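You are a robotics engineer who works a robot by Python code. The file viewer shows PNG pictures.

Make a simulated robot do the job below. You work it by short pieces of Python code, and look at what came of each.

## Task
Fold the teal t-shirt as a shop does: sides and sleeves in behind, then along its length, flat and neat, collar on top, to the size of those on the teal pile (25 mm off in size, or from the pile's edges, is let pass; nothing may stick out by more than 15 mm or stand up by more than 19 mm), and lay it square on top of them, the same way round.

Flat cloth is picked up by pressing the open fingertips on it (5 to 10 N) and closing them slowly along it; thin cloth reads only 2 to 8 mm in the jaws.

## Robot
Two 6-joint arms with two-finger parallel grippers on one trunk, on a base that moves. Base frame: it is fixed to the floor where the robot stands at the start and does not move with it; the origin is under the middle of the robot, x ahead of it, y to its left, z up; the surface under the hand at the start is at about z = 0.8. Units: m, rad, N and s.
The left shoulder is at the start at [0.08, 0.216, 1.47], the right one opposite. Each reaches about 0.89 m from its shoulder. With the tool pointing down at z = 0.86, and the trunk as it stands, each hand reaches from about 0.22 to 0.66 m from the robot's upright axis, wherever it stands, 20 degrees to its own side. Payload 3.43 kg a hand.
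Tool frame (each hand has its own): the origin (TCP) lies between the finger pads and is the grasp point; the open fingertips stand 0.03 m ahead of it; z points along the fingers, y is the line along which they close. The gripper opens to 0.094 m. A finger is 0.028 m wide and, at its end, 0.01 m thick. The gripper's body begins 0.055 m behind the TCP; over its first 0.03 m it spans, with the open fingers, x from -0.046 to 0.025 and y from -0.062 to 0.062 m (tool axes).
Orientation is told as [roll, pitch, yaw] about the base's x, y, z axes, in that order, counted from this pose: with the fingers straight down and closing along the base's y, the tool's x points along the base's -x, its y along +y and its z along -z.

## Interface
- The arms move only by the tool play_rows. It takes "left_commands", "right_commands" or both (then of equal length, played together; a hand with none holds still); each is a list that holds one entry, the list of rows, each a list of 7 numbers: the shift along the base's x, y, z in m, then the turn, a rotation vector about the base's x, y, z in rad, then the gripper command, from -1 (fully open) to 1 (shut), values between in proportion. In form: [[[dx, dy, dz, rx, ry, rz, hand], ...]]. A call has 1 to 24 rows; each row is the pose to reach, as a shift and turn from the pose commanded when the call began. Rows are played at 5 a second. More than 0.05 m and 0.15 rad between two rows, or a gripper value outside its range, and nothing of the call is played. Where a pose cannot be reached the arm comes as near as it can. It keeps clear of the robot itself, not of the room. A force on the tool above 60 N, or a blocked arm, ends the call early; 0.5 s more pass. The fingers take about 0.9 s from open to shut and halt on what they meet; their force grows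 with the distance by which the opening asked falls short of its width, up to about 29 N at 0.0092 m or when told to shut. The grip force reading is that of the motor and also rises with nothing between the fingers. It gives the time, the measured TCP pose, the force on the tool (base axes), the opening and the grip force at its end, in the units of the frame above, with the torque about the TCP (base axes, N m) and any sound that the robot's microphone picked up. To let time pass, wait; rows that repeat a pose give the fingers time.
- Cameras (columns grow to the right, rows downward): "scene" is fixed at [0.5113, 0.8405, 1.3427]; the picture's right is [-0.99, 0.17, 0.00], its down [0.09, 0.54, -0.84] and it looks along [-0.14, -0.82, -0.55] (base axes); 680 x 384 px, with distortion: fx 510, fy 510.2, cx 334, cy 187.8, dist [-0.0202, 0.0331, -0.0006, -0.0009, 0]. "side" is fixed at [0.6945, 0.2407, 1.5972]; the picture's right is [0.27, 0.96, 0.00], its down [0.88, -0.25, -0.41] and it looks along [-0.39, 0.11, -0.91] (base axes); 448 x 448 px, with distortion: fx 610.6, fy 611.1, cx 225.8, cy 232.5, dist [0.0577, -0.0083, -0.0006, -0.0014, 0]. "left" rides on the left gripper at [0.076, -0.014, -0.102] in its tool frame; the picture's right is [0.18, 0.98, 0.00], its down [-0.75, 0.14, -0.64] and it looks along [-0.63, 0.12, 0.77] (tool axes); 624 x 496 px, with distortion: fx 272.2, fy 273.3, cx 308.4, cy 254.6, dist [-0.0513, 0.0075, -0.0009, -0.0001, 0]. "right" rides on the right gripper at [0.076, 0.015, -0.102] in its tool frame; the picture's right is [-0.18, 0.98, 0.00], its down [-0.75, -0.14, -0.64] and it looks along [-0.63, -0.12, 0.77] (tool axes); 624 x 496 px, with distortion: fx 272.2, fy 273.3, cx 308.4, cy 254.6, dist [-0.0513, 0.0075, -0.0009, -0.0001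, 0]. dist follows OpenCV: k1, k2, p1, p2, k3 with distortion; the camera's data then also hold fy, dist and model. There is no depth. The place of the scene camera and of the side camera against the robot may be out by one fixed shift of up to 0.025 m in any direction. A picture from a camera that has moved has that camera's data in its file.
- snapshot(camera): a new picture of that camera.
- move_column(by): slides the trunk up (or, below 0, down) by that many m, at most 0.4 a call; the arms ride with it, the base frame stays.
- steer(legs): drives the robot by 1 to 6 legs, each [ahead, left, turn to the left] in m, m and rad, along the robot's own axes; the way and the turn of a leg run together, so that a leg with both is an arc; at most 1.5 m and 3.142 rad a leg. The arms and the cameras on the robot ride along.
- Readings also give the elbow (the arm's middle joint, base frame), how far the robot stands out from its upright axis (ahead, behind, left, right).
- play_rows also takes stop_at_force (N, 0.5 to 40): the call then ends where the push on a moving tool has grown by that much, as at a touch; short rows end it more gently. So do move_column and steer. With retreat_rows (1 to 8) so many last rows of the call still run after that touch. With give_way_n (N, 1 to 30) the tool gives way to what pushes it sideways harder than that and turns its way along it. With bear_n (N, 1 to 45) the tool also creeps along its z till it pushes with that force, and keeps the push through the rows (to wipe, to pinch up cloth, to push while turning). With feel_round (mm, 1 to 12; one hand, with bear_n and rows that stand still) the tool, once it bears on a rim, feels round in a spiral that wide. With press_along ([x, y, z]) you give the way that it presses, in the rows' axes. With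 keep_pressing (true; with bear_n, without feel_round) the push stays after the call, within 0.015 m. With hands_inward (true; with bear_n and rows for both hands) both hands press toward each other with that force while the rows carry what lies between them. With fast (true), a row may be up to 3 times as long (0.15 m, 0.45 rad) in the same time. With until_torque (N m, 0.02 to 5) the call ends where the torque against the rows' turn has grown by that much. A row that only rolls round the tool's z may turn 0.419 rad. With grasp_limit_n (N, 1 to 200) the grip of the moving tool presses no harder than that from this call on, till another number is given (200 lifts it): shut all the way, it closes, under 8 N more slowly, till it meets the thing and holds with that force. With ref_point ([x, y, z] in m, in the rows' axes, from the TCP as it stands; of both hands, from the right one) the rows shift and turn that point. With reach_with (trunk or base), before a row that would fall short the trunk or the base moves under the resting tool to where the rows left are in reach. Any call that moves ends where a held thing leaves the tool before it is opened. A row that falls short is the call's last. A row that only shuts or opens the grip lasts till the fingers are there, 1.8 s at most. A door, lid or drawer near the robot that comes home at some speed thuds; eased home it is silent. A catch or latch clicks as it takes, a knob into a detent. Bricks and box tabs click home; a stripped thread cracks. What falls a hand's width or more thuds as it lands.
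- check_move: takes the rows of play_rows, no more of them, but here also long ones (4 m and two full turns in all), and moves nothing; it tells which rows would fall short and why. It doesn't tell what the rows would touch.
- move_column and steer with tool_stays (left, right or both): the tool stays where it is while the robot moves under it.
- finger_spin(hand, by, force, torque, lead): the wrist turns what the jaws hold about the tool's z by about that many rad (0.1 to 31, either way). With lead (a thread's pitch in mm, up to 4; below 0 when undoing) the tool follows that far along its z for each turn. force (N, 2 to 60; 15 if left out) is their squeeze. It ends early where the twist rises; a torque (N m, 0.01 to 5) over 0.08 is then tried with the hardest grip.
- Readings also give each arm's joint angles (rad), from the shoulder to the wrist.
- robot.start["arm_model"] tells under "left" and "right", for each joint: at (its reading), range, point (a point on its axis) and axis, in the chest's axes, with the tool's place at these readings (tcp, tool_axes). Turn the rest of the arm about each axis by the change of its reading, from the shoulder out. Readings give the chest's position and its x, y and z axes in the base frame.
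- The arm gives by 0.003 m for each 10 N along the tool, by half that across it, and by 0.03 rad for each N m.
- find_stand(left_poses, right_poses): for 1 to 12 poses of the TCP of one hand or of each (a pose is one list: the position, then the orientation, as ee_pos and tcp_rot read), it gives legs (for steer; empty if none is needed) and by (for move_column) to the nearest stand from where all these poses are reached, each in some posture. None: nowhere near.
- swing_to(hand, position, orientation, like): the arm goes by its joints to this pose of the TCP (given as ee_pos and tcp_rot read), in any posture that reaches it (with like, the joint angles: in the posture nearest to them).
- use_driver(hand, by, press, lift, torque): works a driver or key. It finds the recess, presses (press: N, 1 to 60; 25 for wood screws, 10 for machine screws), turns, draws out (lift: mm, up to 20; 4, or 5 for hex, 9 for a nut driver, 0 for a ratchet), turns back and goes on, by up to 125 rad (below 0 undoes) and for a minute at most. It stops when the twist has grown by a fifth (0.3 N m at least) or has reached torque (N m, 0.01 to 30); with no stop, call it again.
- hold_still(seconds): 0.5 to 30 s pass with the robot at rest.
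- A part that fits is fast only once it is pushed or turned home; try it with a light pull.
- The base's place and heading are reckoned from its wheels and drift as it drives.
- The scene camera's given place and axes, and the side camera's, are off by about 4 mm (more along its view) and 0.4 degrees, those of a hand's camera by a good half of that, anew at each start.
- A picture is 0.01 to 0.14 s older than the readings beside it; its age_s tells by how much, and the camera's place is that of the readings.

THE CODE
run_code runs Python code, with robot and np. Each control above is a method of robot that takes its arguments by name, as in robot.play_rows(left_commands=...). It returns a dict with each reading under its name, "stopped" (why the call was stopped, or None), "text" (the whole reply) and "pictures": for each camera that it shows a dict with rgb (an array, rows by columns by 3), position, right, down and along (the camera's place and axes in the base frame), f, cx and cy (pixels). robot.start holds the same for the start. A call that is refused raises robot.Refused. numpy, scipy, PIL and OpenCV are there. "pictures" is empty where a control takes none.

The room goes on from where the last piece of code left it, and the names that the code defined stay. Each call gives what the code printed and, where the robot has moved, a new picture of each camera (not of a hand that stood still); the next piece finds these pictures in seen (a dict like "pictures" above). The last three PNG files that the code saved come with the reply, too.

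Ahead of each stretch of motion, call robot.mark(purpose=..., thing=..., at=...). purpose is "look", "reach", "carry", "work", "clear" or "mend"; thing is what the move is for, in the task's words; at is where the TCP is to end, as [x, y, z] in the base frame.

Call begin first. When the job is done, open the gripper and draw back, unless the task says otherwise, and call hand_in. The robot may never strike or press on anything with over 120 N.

Request:
begin()

```text
The code runs in /workdir/runs/start0.
time: 0.0
left_ee_pos: [0.3536, 0.5054, 1.0116]
left_tcp_rot: [0.0, 0.0, 0.0]
left_contact_force: [0.0, 0.0, 0.0]
left_moment: [0.0, 0.0, 0.0]
left_gripper_width: 0.0941
left_grip_force: 0.1
left_joint angles: [0.813, 0.161, 0.0, 1.841, 0.0, -2.004, -0.813]
left_elbow: [0.145, 0.284, 1.1181]
right_ee_pos: [0.5301, 0.0533, 1.0335]
right_tcp_rot: [0.0, -0.002, 0.002]
right_contact_force: [0.0, 0.0, 0.0]
right_moment: [0.0, 0.0, 0.0]
right_gripper_width: 0.0941
right_grip_force: 0.1
right_joint angles: [-0.539, 0.515, 0.0, 1.381, 0.0, -1.894, 0.538]
right_elbow: [0.261, -0.107, 1.173]
trunk travel left (down, up): [-0.801, 0.039]
robot x, y, heading: [-0.0032, -0.0009, -0.004]
stands out: [0.58, 0.33, 0.57, 0.31]
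chest position: [0.0003, 0.0002, 1.4694]
chest axes: [[1.0, 0.0, -0.0002], [0.0, 1.0, -0.0001], [0.0002, 0.0001, 1.0]]
at 0 s; pictures: scene, right, left, side
```

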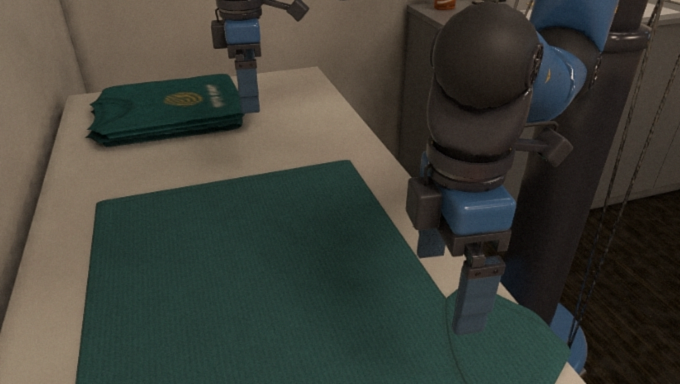

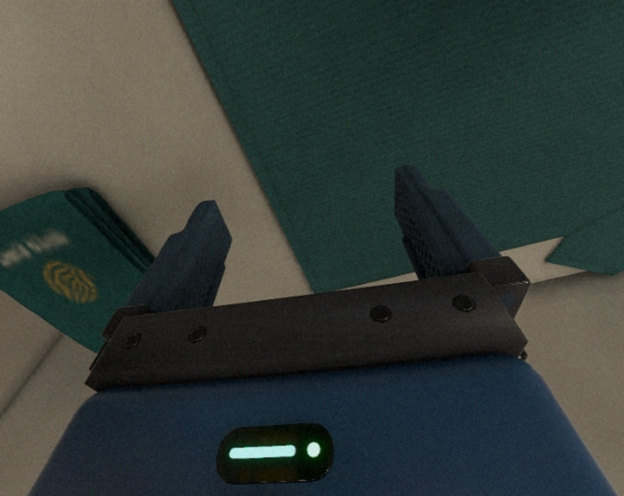

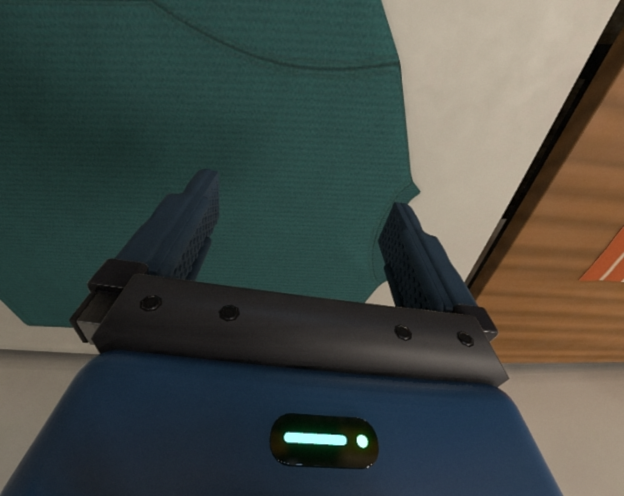

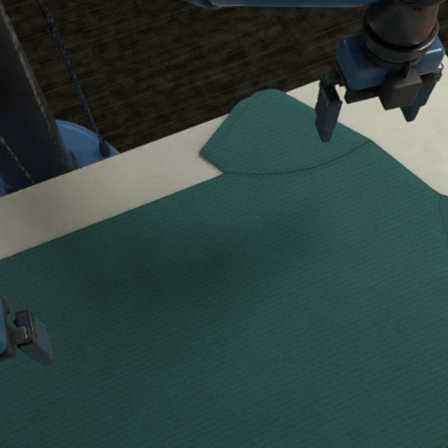

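```python
import cv2, os, json
from PIL import Image
print(os.getcwd())
S=robot.start
print(S.keys())
for k,p in S['pictures'].items():
    print(k,{a:(b if a!='rgb' else b.shape) for a,b in p.items()})
print(S['arm_model'])
def up(p,name,s=2,gain=1.5):
    im=np.clip(p['rgb'].astype(float)*gain,0,255).astype(np.uint8)
    Image.fromarray(cv2.resize(im,None,fx=s,fy=s,interpolation=cv2.INTER_CUBIC)).save(name)
up(S['pictures']['scene'],'scene.png',2.5)
up(S['pictures']['right'],'right.png',2)
up(S['pictures']['left'],'left.png',2)
```

```text
/workdir/runs/start0
dict_keys(['stopped', 'text', 'time', 'left_ee_pos', 'left_tcp_rot', 'left_contact_force', 'left_moment', 'left_gripper_width', 'left_grip_force', 'left_joint angles', 'left_elbow', 'right_ee_pos', 'right_tcp_rot', 'right_contact_force', 'right_moment', 'right_gripper_width', 'right_grip_force', 'right_joint angles', 'right_elbow', 'trunk travel left (down, up)', 'robot x, y, heading', 'stands out', 'chest position', 'chest axes', 'pictures', 'arm_model'])
scene {'position': array([0.5113, 0.8405, 1.3427]), 'right': array([-0.9857,  0.1686,  0.    ]), 'down': array([ 0.0926,  0.5416, -0.8355]), 'along': array([-0.1408, -0.8235, -0.5495]), 'f': 510.0, 'cx': 334.0, 'cy': 187.8, 'fy': 510.2, 'dist': array([-0.0202,  0.0331, -0.0006, -0.0009,  0.    ]), 'model': 'radial', 'age_s': 0.044, 'rgb': (384, 680, 3)}
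right {'position': array([0.4536, 0.0671, 1.1353]), 'right': array([0.1836, 0.983 , 0.0022]), 'down': array([ 0.7521, -0.1419,  0.6436]), 'along': array([ 0.633 , -0.1164, -0.7653]), 'f': 272.2, 'cx': 308.4, 'cy': 254.6, 'fy': 273.3, 'dist': array([-0.0513,  0.0075, -0.0009, -0.0001,  0.    ]), 'model': 'radial', 'age_s': 0.032, 'rgb': (496, 624, 3)}
left {'position': array([0.278 , 0.4914, 1.1136]), 'right': array([-0.1839,  0.983 ,  0.0011]), 'down': array([0.7534, 0.1403, 0.6424]), 'along': array([ 0.6313,  0.1191, -0.7663]), 'f': 272.2, 'cx': 308.4, 'cy': 254.6, 'fy': 273.3, 'dist': array([-0.0513,  0.0075, -0.0009, -0.0001,  0.    ]), 'model': 'radial', 'age_s': 0.018, 'rgb': (496, 624, 3)}
side {'position': array([0.6945, 0.2407, 1.5972]), 'right': array([0.2723, 0.9622, 0.    ]), 'down': array([ 0.879 , -0.2488, -0.4067]), 'along': array([-0.3913,  0.1108, -0.9136]), 'f': 610.6, 'cx': 225.8, 'cy': 232.5, 'fy': 611.1, 'dist': array([ 0.0577, -0.0083, -0.0006, -0.0014,  0.    ]), 'model': 'radial', 'age_s': 0.046, 'rgb': (448, 448, 3)}
{'left': {'at': [0.8142, 0.1604, 0.0, 1.84202, -0.00017, -2.00294, -0.8142], 'range': [[-1.8675, 1.8675], [-1.15192, 2.16421], [0.0, 0.0], [0.03491, 2.56563], [-2.86234, 2.86234], [-2.00713, 2.00713], [-3.00197, 3.00197]], 'point': [[0.0797, 0.2154, 0.1021], [0.0797, 0.2155, 0.0003], [0.0916, 0.2281, -0.1071], [0.1446, 0.2842, -0.3516], [0.2186, 0.3625, -0.3427], [0.3532, 0.5051, -0.2523], [0.3532, 0.5051, -0.3223]], 'axis': [[-0.0002, -0.0001, 1.0], [0.7271, -0.6865, 0.0001], [0.0, 0.0, 0.0], [0.7271, -0.6865, 0.0001], [-0.6234, -0.6604, -0.4185], [0.7272, -0.6865, 0.0], [0.0002, 0.0002, 1.0]], 'slides': [False, False, False, False, False, False, False], 'tcp': [0.3532, 0.5051, -0.4573], 'tool_axes': [[-1.0, 0.0, 0.0002], [0.0, 1.0,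 -0.0002], [-0.0002, -0.0002, -1.0]]}, 'right': {'at': [-0.53878, 0.51574, 0.0, 1.37968, -0.00052, -1.89368, 0.53756], 'range': [[-1.8675, 1.8675], [-1.15192, 2.16421], [0.0, 0.0], [0.03491, 2.56563], [-2.86234, 2.86234], [-2.00713, 2.00713], [-3.00197, 3.00197]], 'point': [[0.0797, -0.2158, 0.1021], [0.0797, -0.2158, 0.0002], [0.1257, -0.1883, -0.0944], [0.2608, -0.1075, -0.2968], [0.3536, -0.0521, -0.2994], [0.5293, 0.0529, -0.2305], [0.5294, 0.053, -0.3005]], 'axis': [[0.0002, 0.0001, -1.0], [0.5131, -0.8583, 0.0], [0.0, 0.0, 0.0], [0.5131, -0.8583, 0.0], [0.8134, 0.4862, 0.3192], [0.5129, -0.8584, 0.0005], [0.0021, 0.0006, -1.0]], 'slides': [False, False, False, False, False, False, False], 'tcp': [0.5297, 0.0531, -0.4355], 'tool_axes': [[-1.0, -0.001, -0.0021], [-0.001, 1.0, 0.0006], [0.0021, 0.0006, -1.0]]}}
at 0 s; pictures: scene.png, right.png, left.png
```

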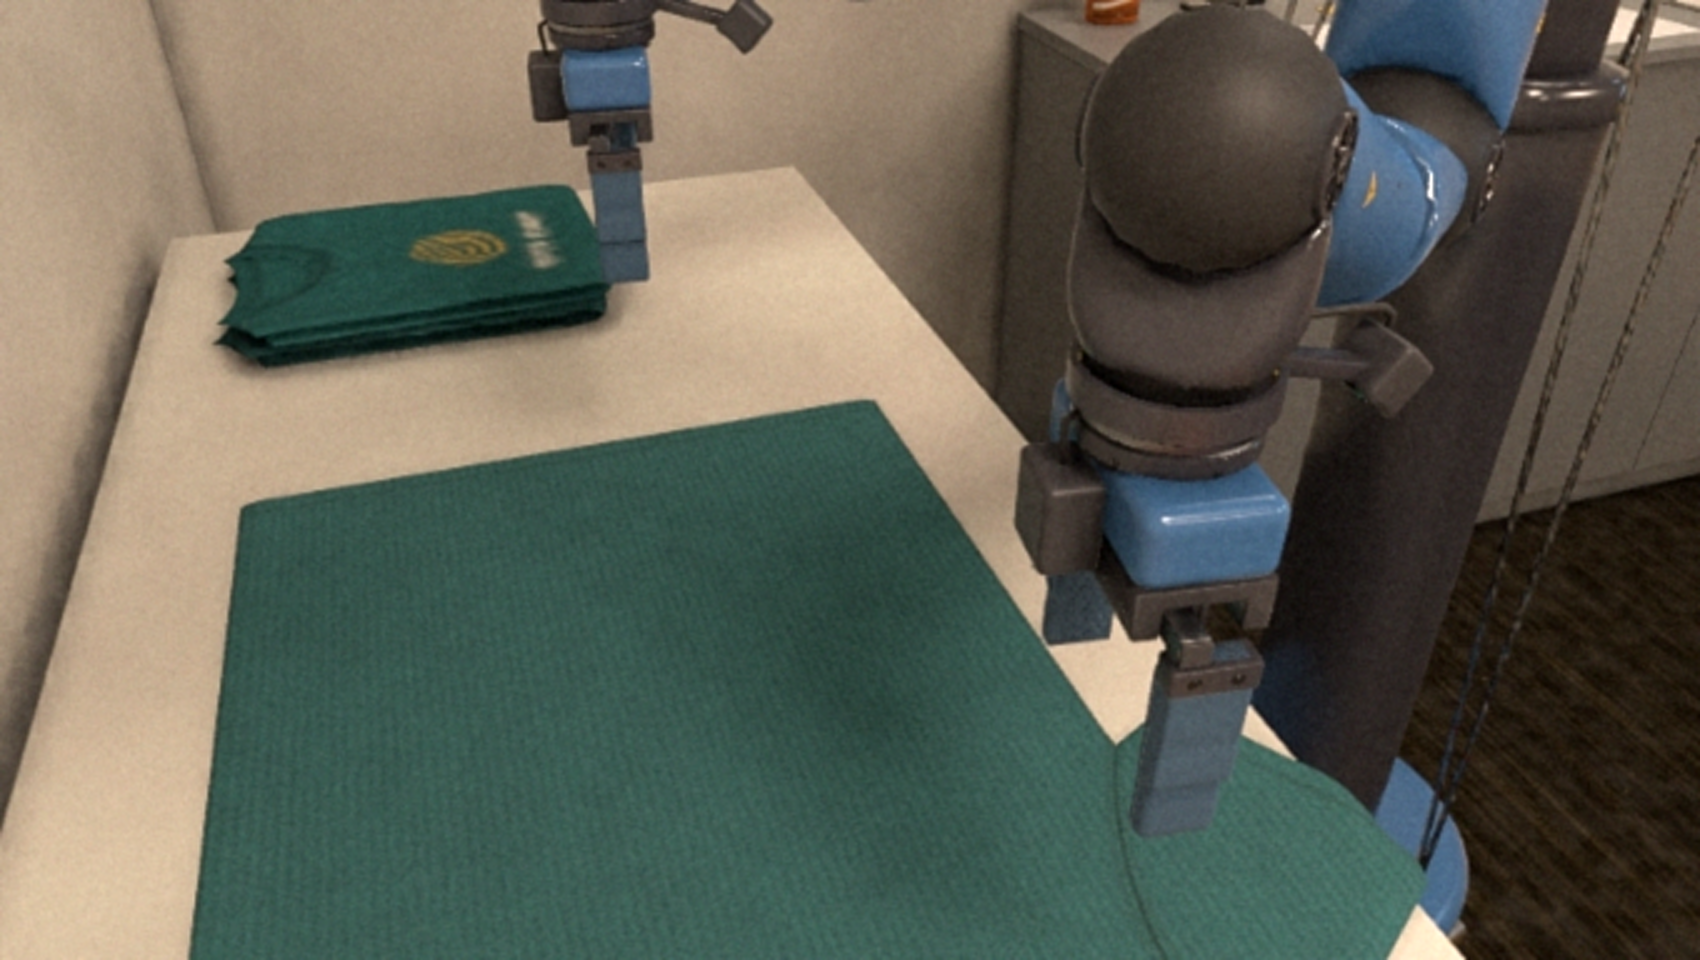

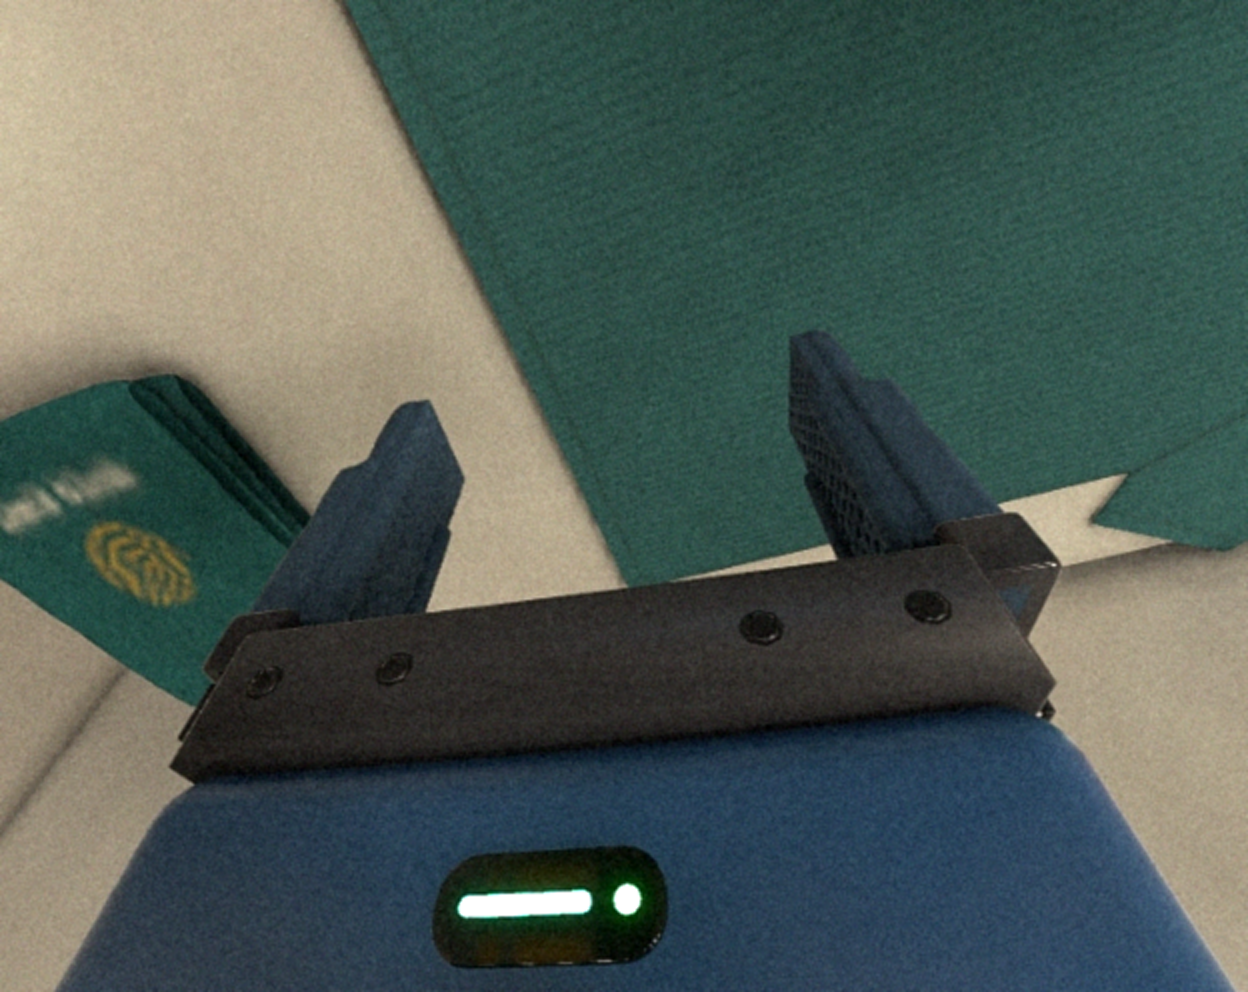

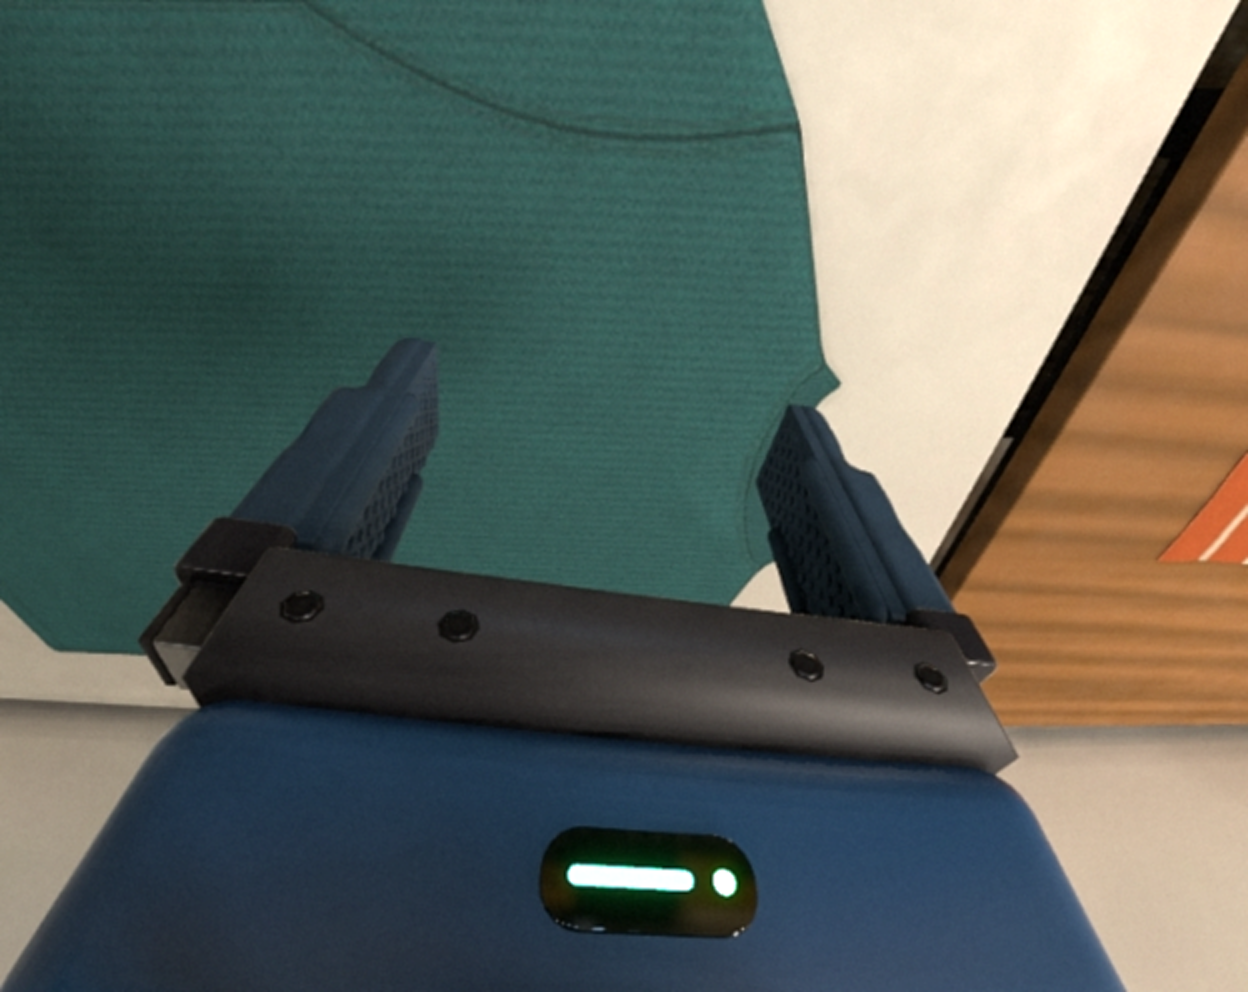

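```python
def proj(p,P):
    P=np.asarray(P,float); d=P-np.asarray(p['position'])
    X=d@p['right'];Y=d@p['down'];Z=d@p['along']
    x=X/Z;y=Y/Z;k1,k2,p1,p2,k3=p['dist'];r2=x*x+y*y
    rad=1+k1*r2+k2*r2**2+k3*r2**3
    xd=x*rad+2*p1*x*y+p2*(r2+2*x*x);yd=y*rad+p1*(r2+2*y*y)+2*p2*x*y
    u=p['f']*xd+p['cx'];v=p['fy']*yd+p['cy']
    bad=(Z<=0.01)|(r2>3.5)
    return np.where(bad,-1e4,u),np.where(bad,-1e4,v)
def ray(p,u,v):
    K=np.array([[p['f'],0,p['cx']],[0,p['fy'],p['cy']],[0,0,1]])
    x,y=cv2.undistortPointsIter(np.array([[[u,v]]],float),K,np.array(p['dist']),None,None,(3,50,1e-9))[0,0]
    d=x*np.array(p['right'])+y*np.array(p['down'])+np.array(p['along'])
    return np.array(p['position']),d/np.linalg.norm(d)
def hit(p,u,v,z=0.8):
    o,d=ray(p,u,v); return o+d*(z-o[2])/d[2]
def tri(*obs):
    A=np.zeros((3,3));b=np.zeros(3);R=[]
    for p,u,v in obs:
        o,d=ray(p,u,v);M=np.eye(3)-np.outer(d,d);A+=M;b+=M@o;R.append((o,M))
    X=np.linalg.solve(A,b);return X,[np.linalg.norm(M@(X-o)) for o,M in R]
def ortho(p,z=0.8,xr=(0.1,1.05),yr=(-0.7,0.9),res=0.001,gain=1.5,grid=True,step=0.1):
    # up = +x, left = +y
    xs=np.arange(xr[1],xr[0],-res);ys=np.arange(yr[1],yr[0],-res)
    Y,X=np.meshgrid(ys,xs);P=np.stack([X,Y,np.full_like(X,z)],-1)
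    u,v=proj(p,P)
    im=cv2.remap(p['rgb'],u.astype(np.float32),v.astype(np.float32),cv2.INTER_CUBIC)
    im=np.clip(im.astype(float)*gain,0,255).astype(np.uint8)
    if grid:
        ov=im.copy()
        for x in np.arange(np.ceil(xr[0]/step)*step,xr[1],step):
            r=int(round((xr[1]-x)/res));cv2.line(ov,(0,r),(im.shape[1],r),(255,255,0),1);cv2.putText(im,'%.2f'%x,(2,r-2),0,0.45,(255,0,0),1);cv2.putText(ov,'%.2f'%x,(2,r-2),0,0.45,(255,0,0),1)
        for y in np.arange(np.ceil(yr[0]/step)*step,yr[1],step):
            c=int(round((yr[1]-y)/res));cv2.line(ov,(c,0),(c,im.shape[0]),(255,255,0),1);cv2.putText(im,'%.2f'%y,(c+2,12),0,0.45,(255,0,0),1);cv2.putText(ov,'%.2f'%y,(c+2,12),0,0.45,(255,0,0),1)
        im=cv2.addWeighted(im,0.65,ov,0.35,0)
    return im
def save(im,n): Image.fromarray(im).save(n)
P0=S['pictures']
save(ortho(P0['scene']),'o_scene.png')
save(ortho(P0['right']),'o_right.png')
save(ortho(P0['left']),'o_left.png')
```

```text
at 0 s; pictures: o_scene.png, o_right.png, o_left.png
```

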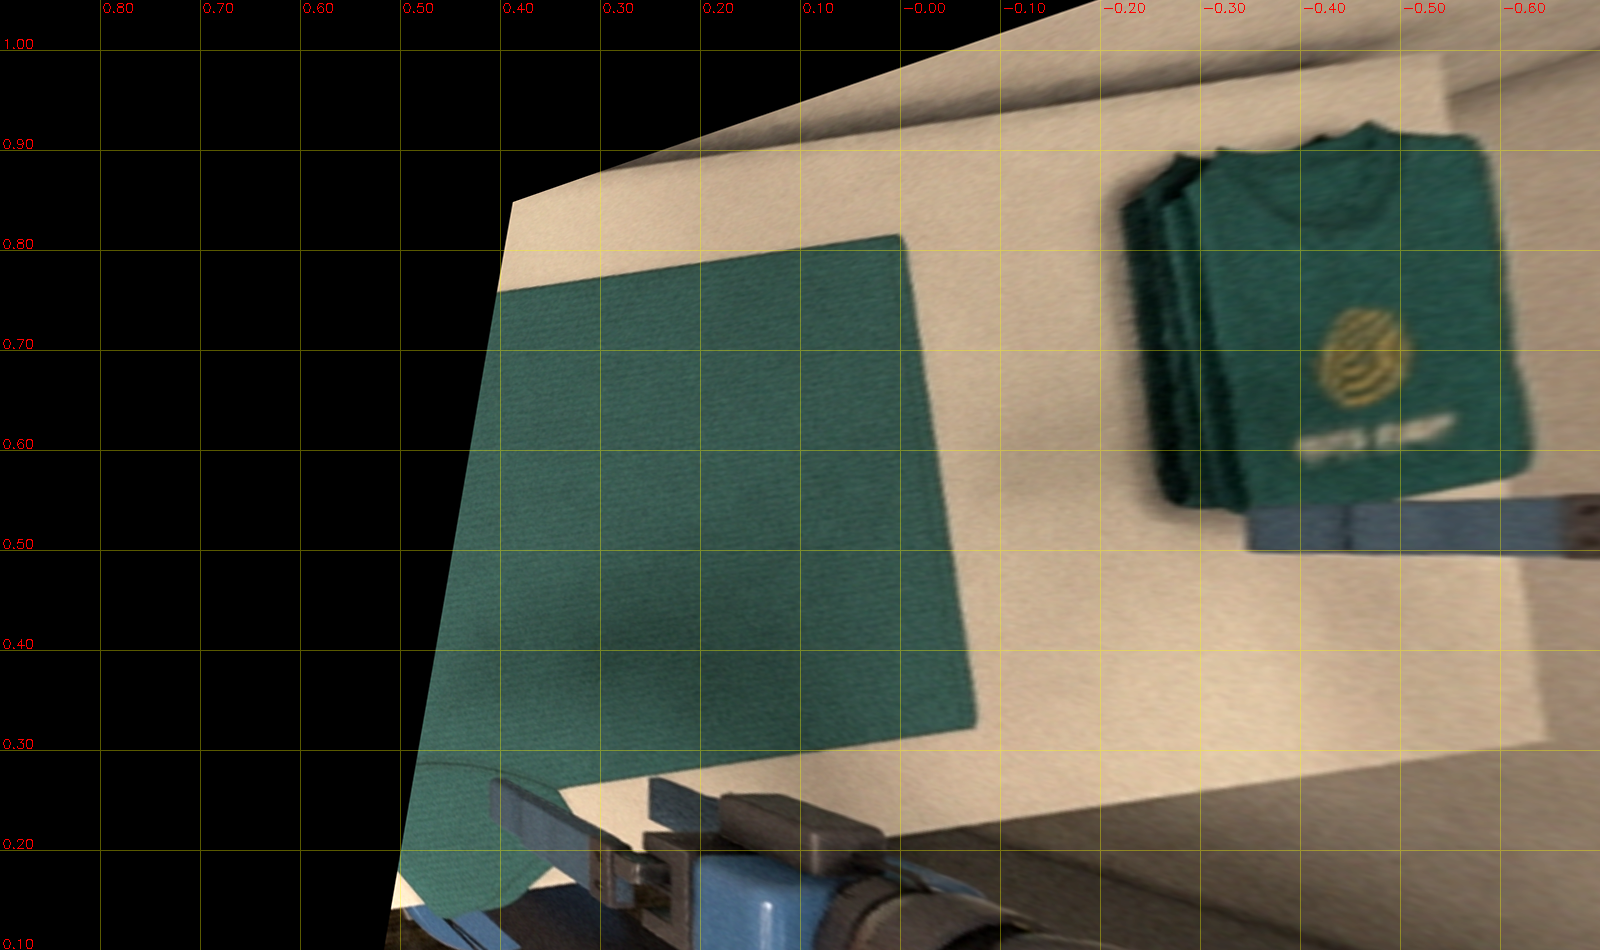

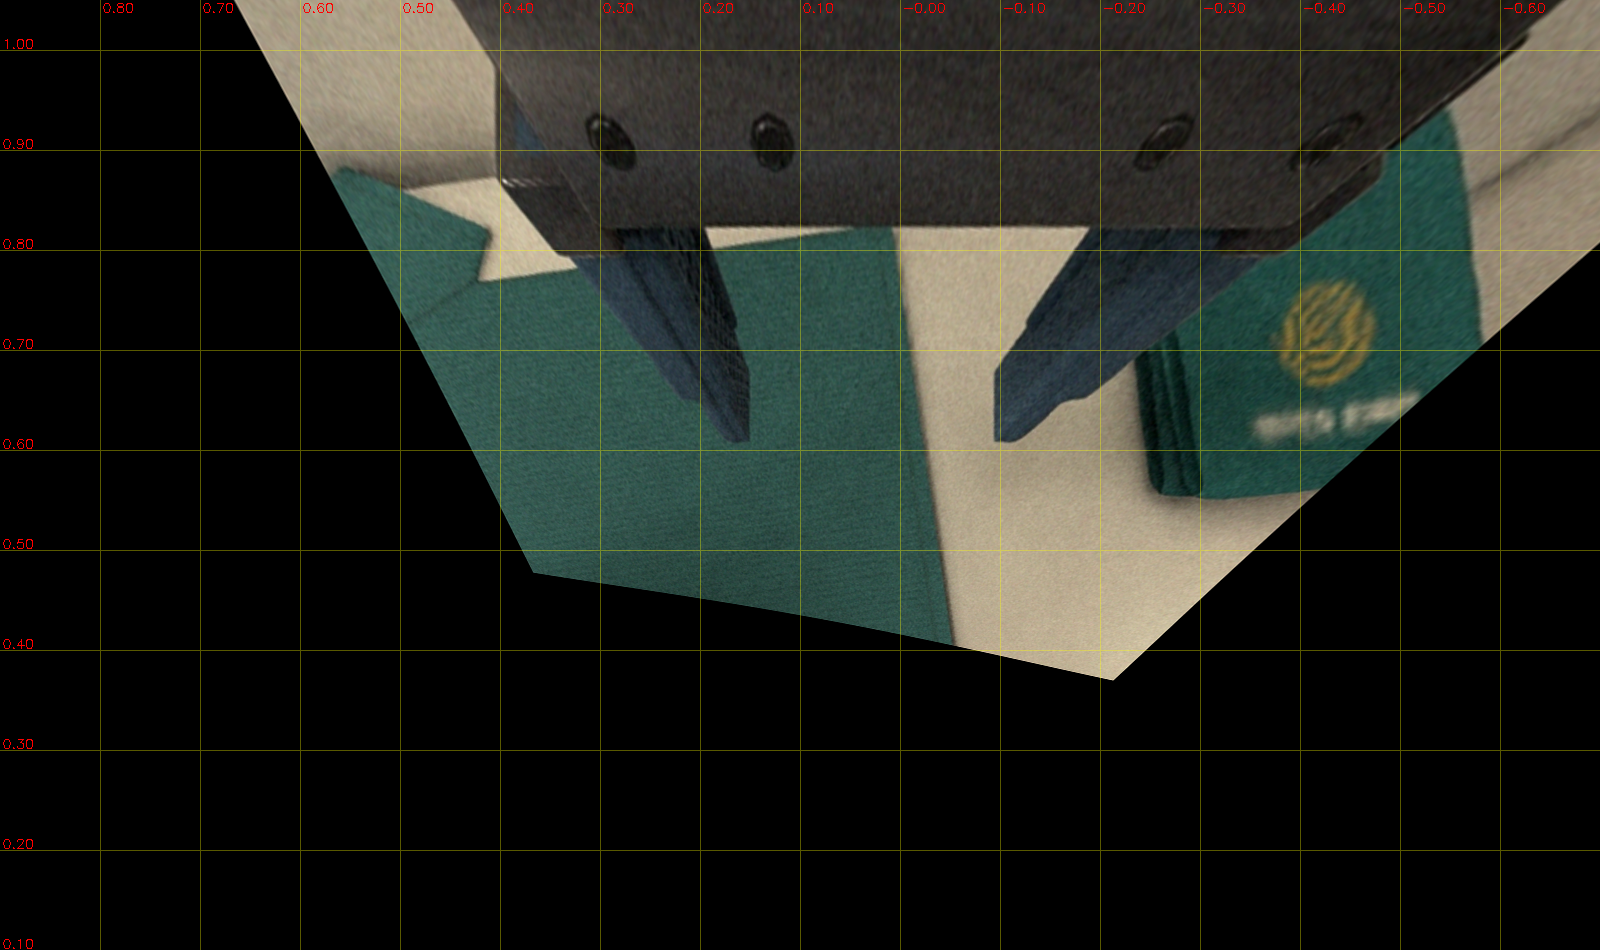

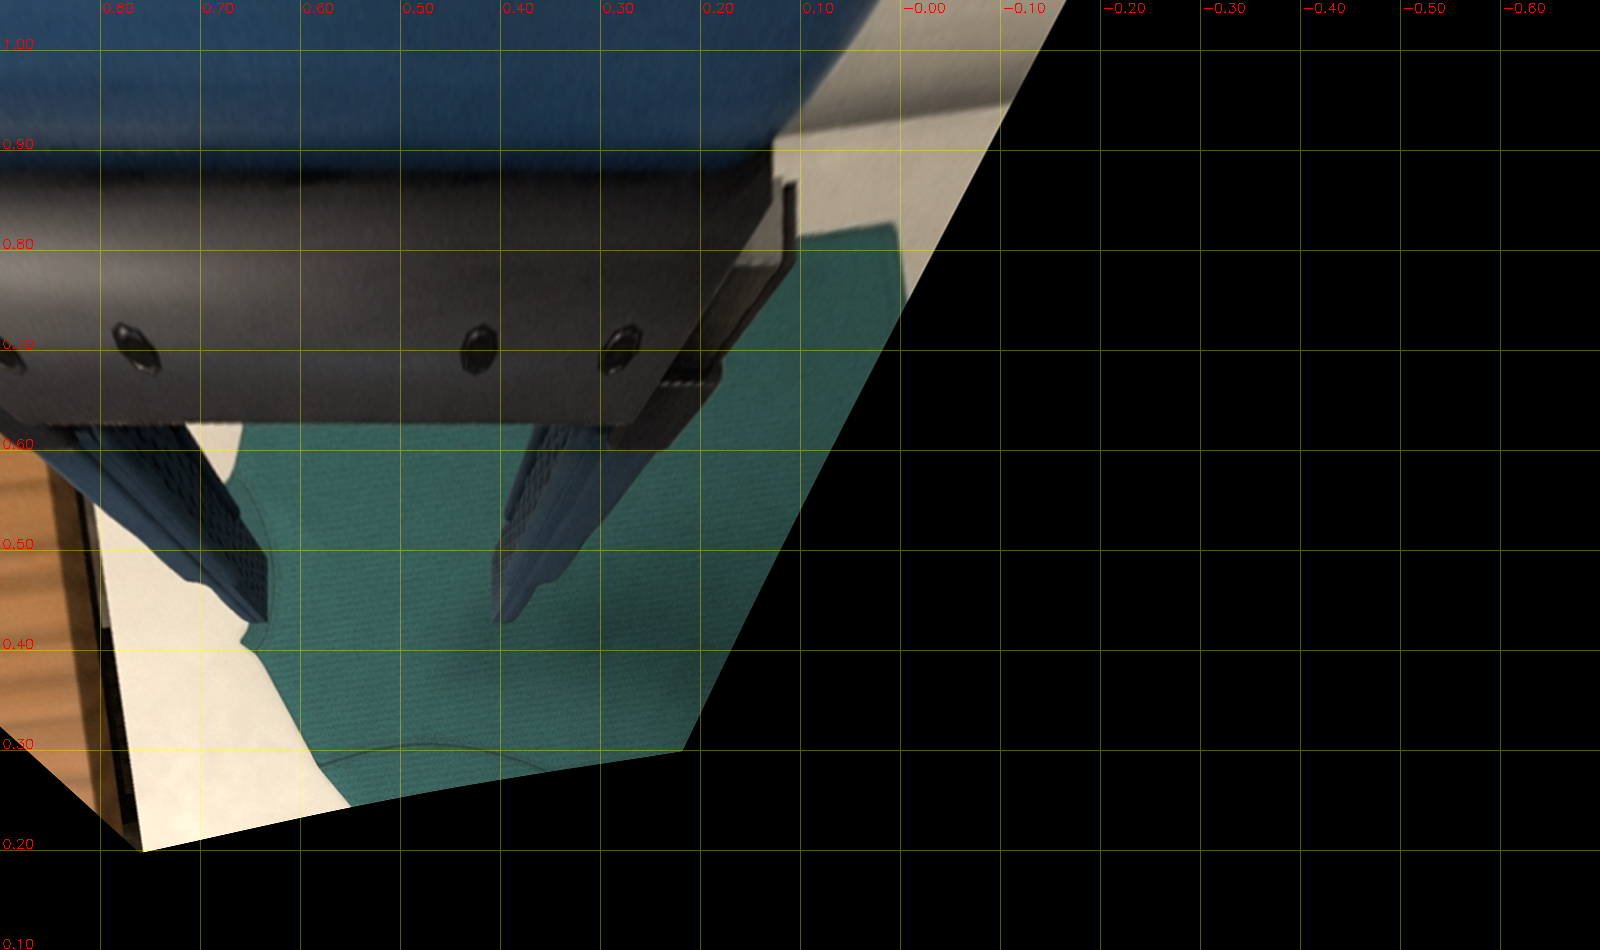

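```python
save(ortho(P0['side'],xr=(0.0,1.0),yr=(-0.2,0.9)),'o_side.png')
def avg(cam,n=8):
    ps=[robot.snapshot(camera=cam) for _ in range(n)]
    p=dict(ps[-1]['pictures'][cam]); p['rgb']=np.mean([q['pictures'][cam]['rgb'].astype(float) for q in ps],0).round().astype(np.uint8)
    return p
A0={c:avg(c) for c in ['scene','right','left','side']}
def crop(p,box,name,s=6,gain=2.0):
    x0,y0,x1,y1=box
    im=np.clip(p['rgb'][y0:y1,x0:x1].astype(float)*gain,0,255).astype(np.uint8)
    im=cv2.resize(im,None,fx=s,fy=s,interpolation=cv2.INTER_CUBIC)
    st=10 if s>=5 else 20
    for x in range((x0//st+1)*st,x1,st):
        c=int((x-x0+.5)*s);cv2.line(im,(c,0),(c,8),(255,255,0),1)
        if x%(2*st)==0: cv2.putText(im,str(x),(c-12,22),0,0.45,(255,0,0),1)
    for y in range((y0//st+1)*st,y1,st):
        c=int((y-y0+.5)*s);cv2.line(im,(0,c),(8,c),(255,255,0),1)
        if y%(2*st)==0: cv2.putText(im,str(y),(10,c+4),0,0.45,(255,0,0),1)
    save(im,name)
crop(A0['scene'],(70,55,270,165),'c1.png',8)
crop(A0['right'],(0,170,180,370),'c2.png',6,2.5)
```

```text
at 0 s; pictures: o_side.png, c1.png, c2.png
```

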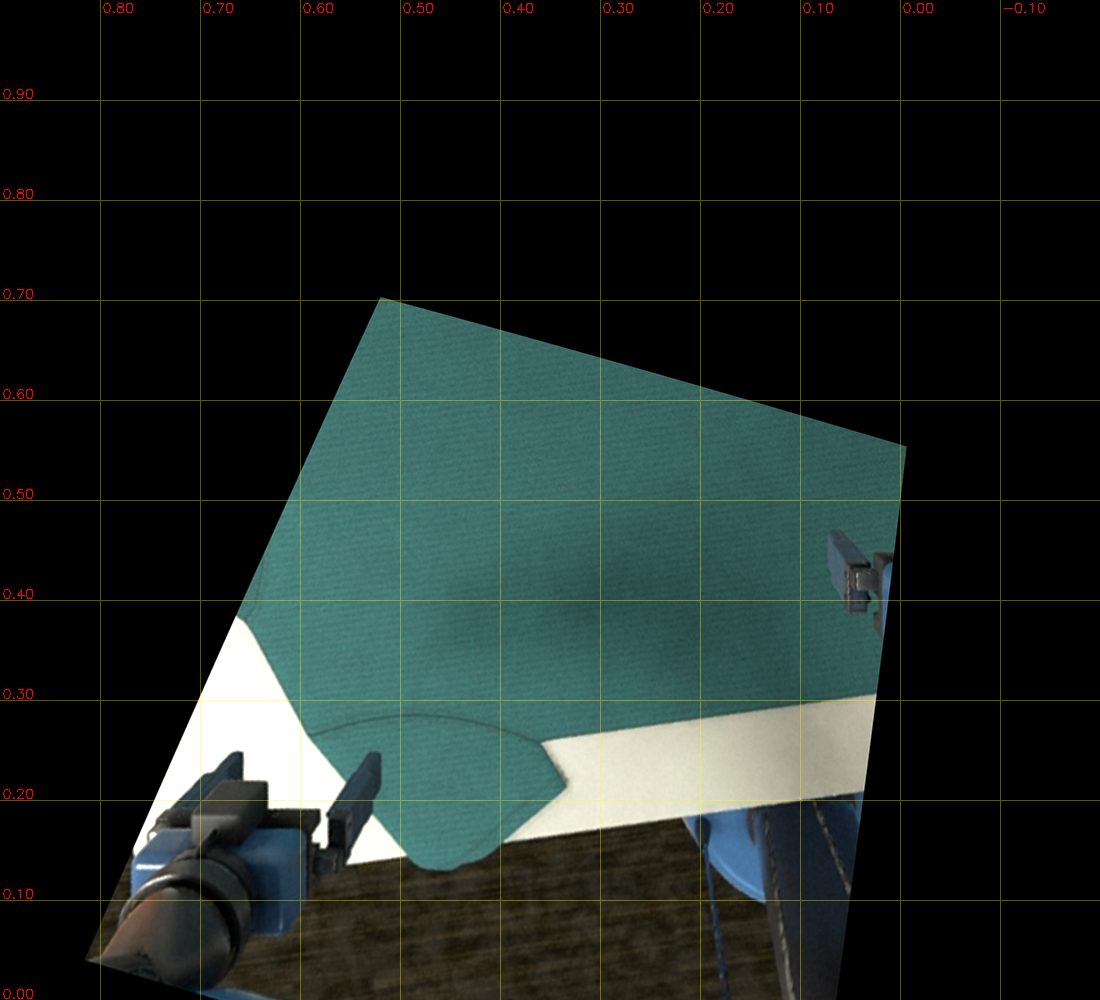

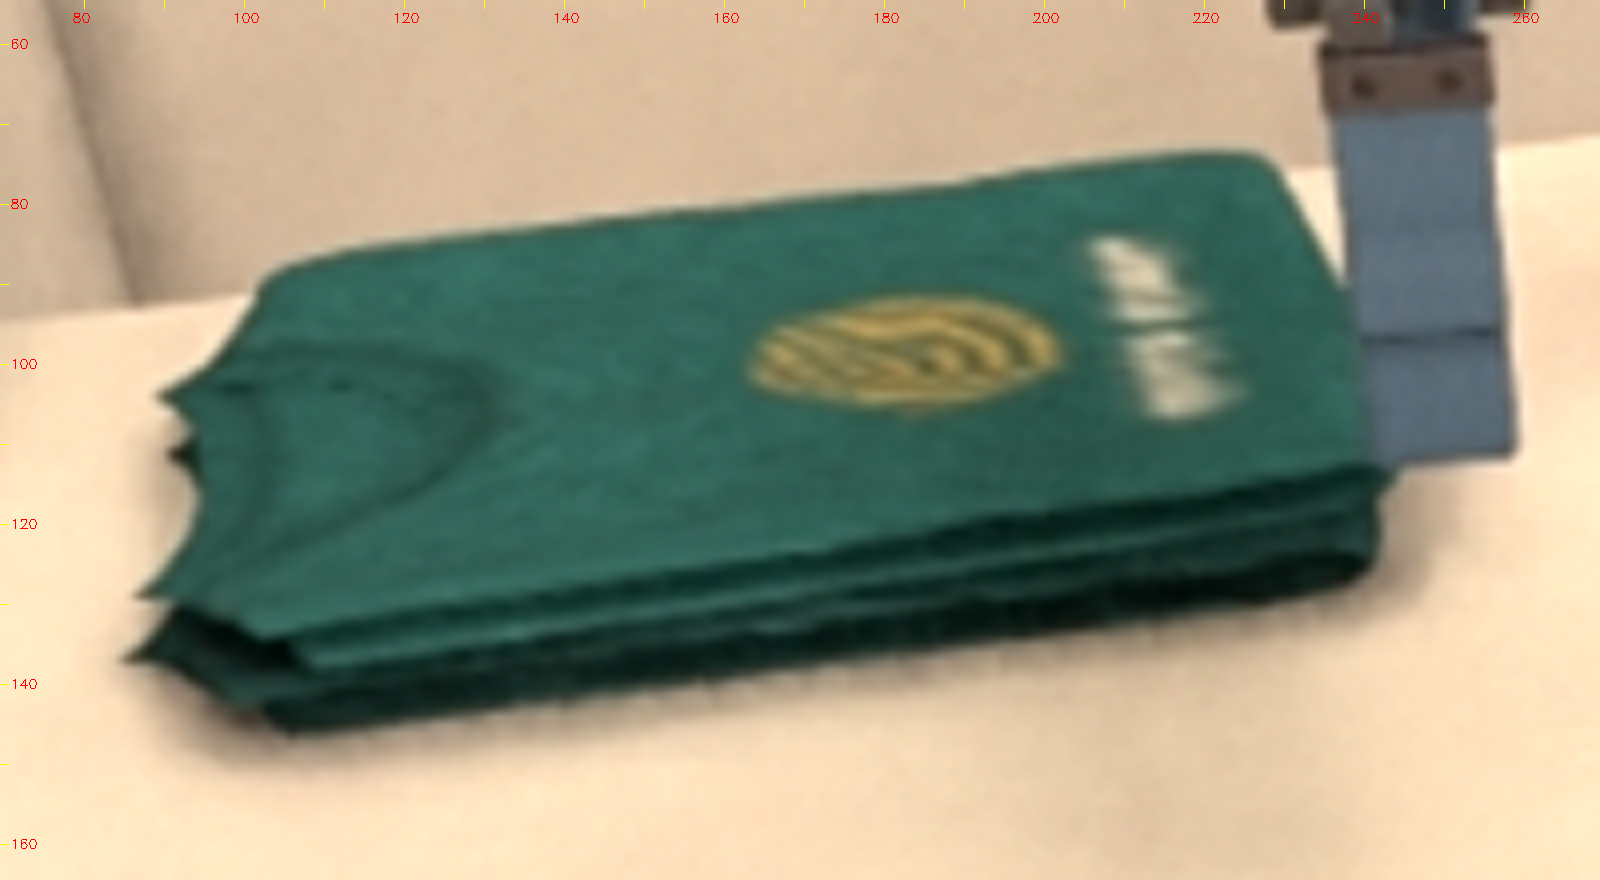

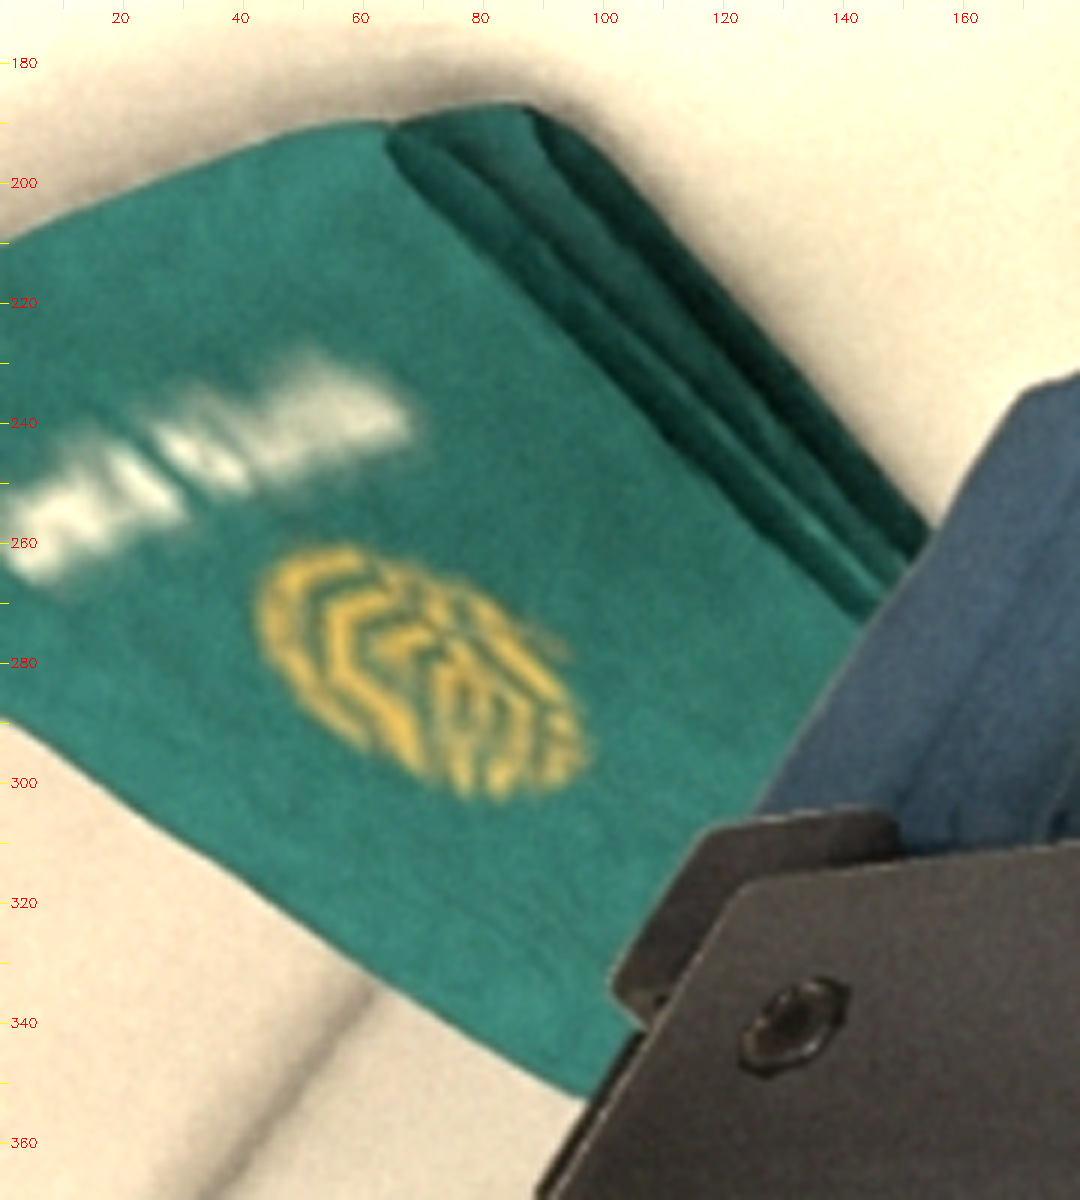

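```python
crop(A0['scene'],(400,220,600,384),'c1.png',6,2.0)
crop(A0['side'],(180,60,448,240),'c2.png',5,1.6)
crop(A0['right'],(480,190,624,320),'c3.png',8,2.2)
```

```text
at 0 s; pictures: c1.png, c2.png, c3.png
```

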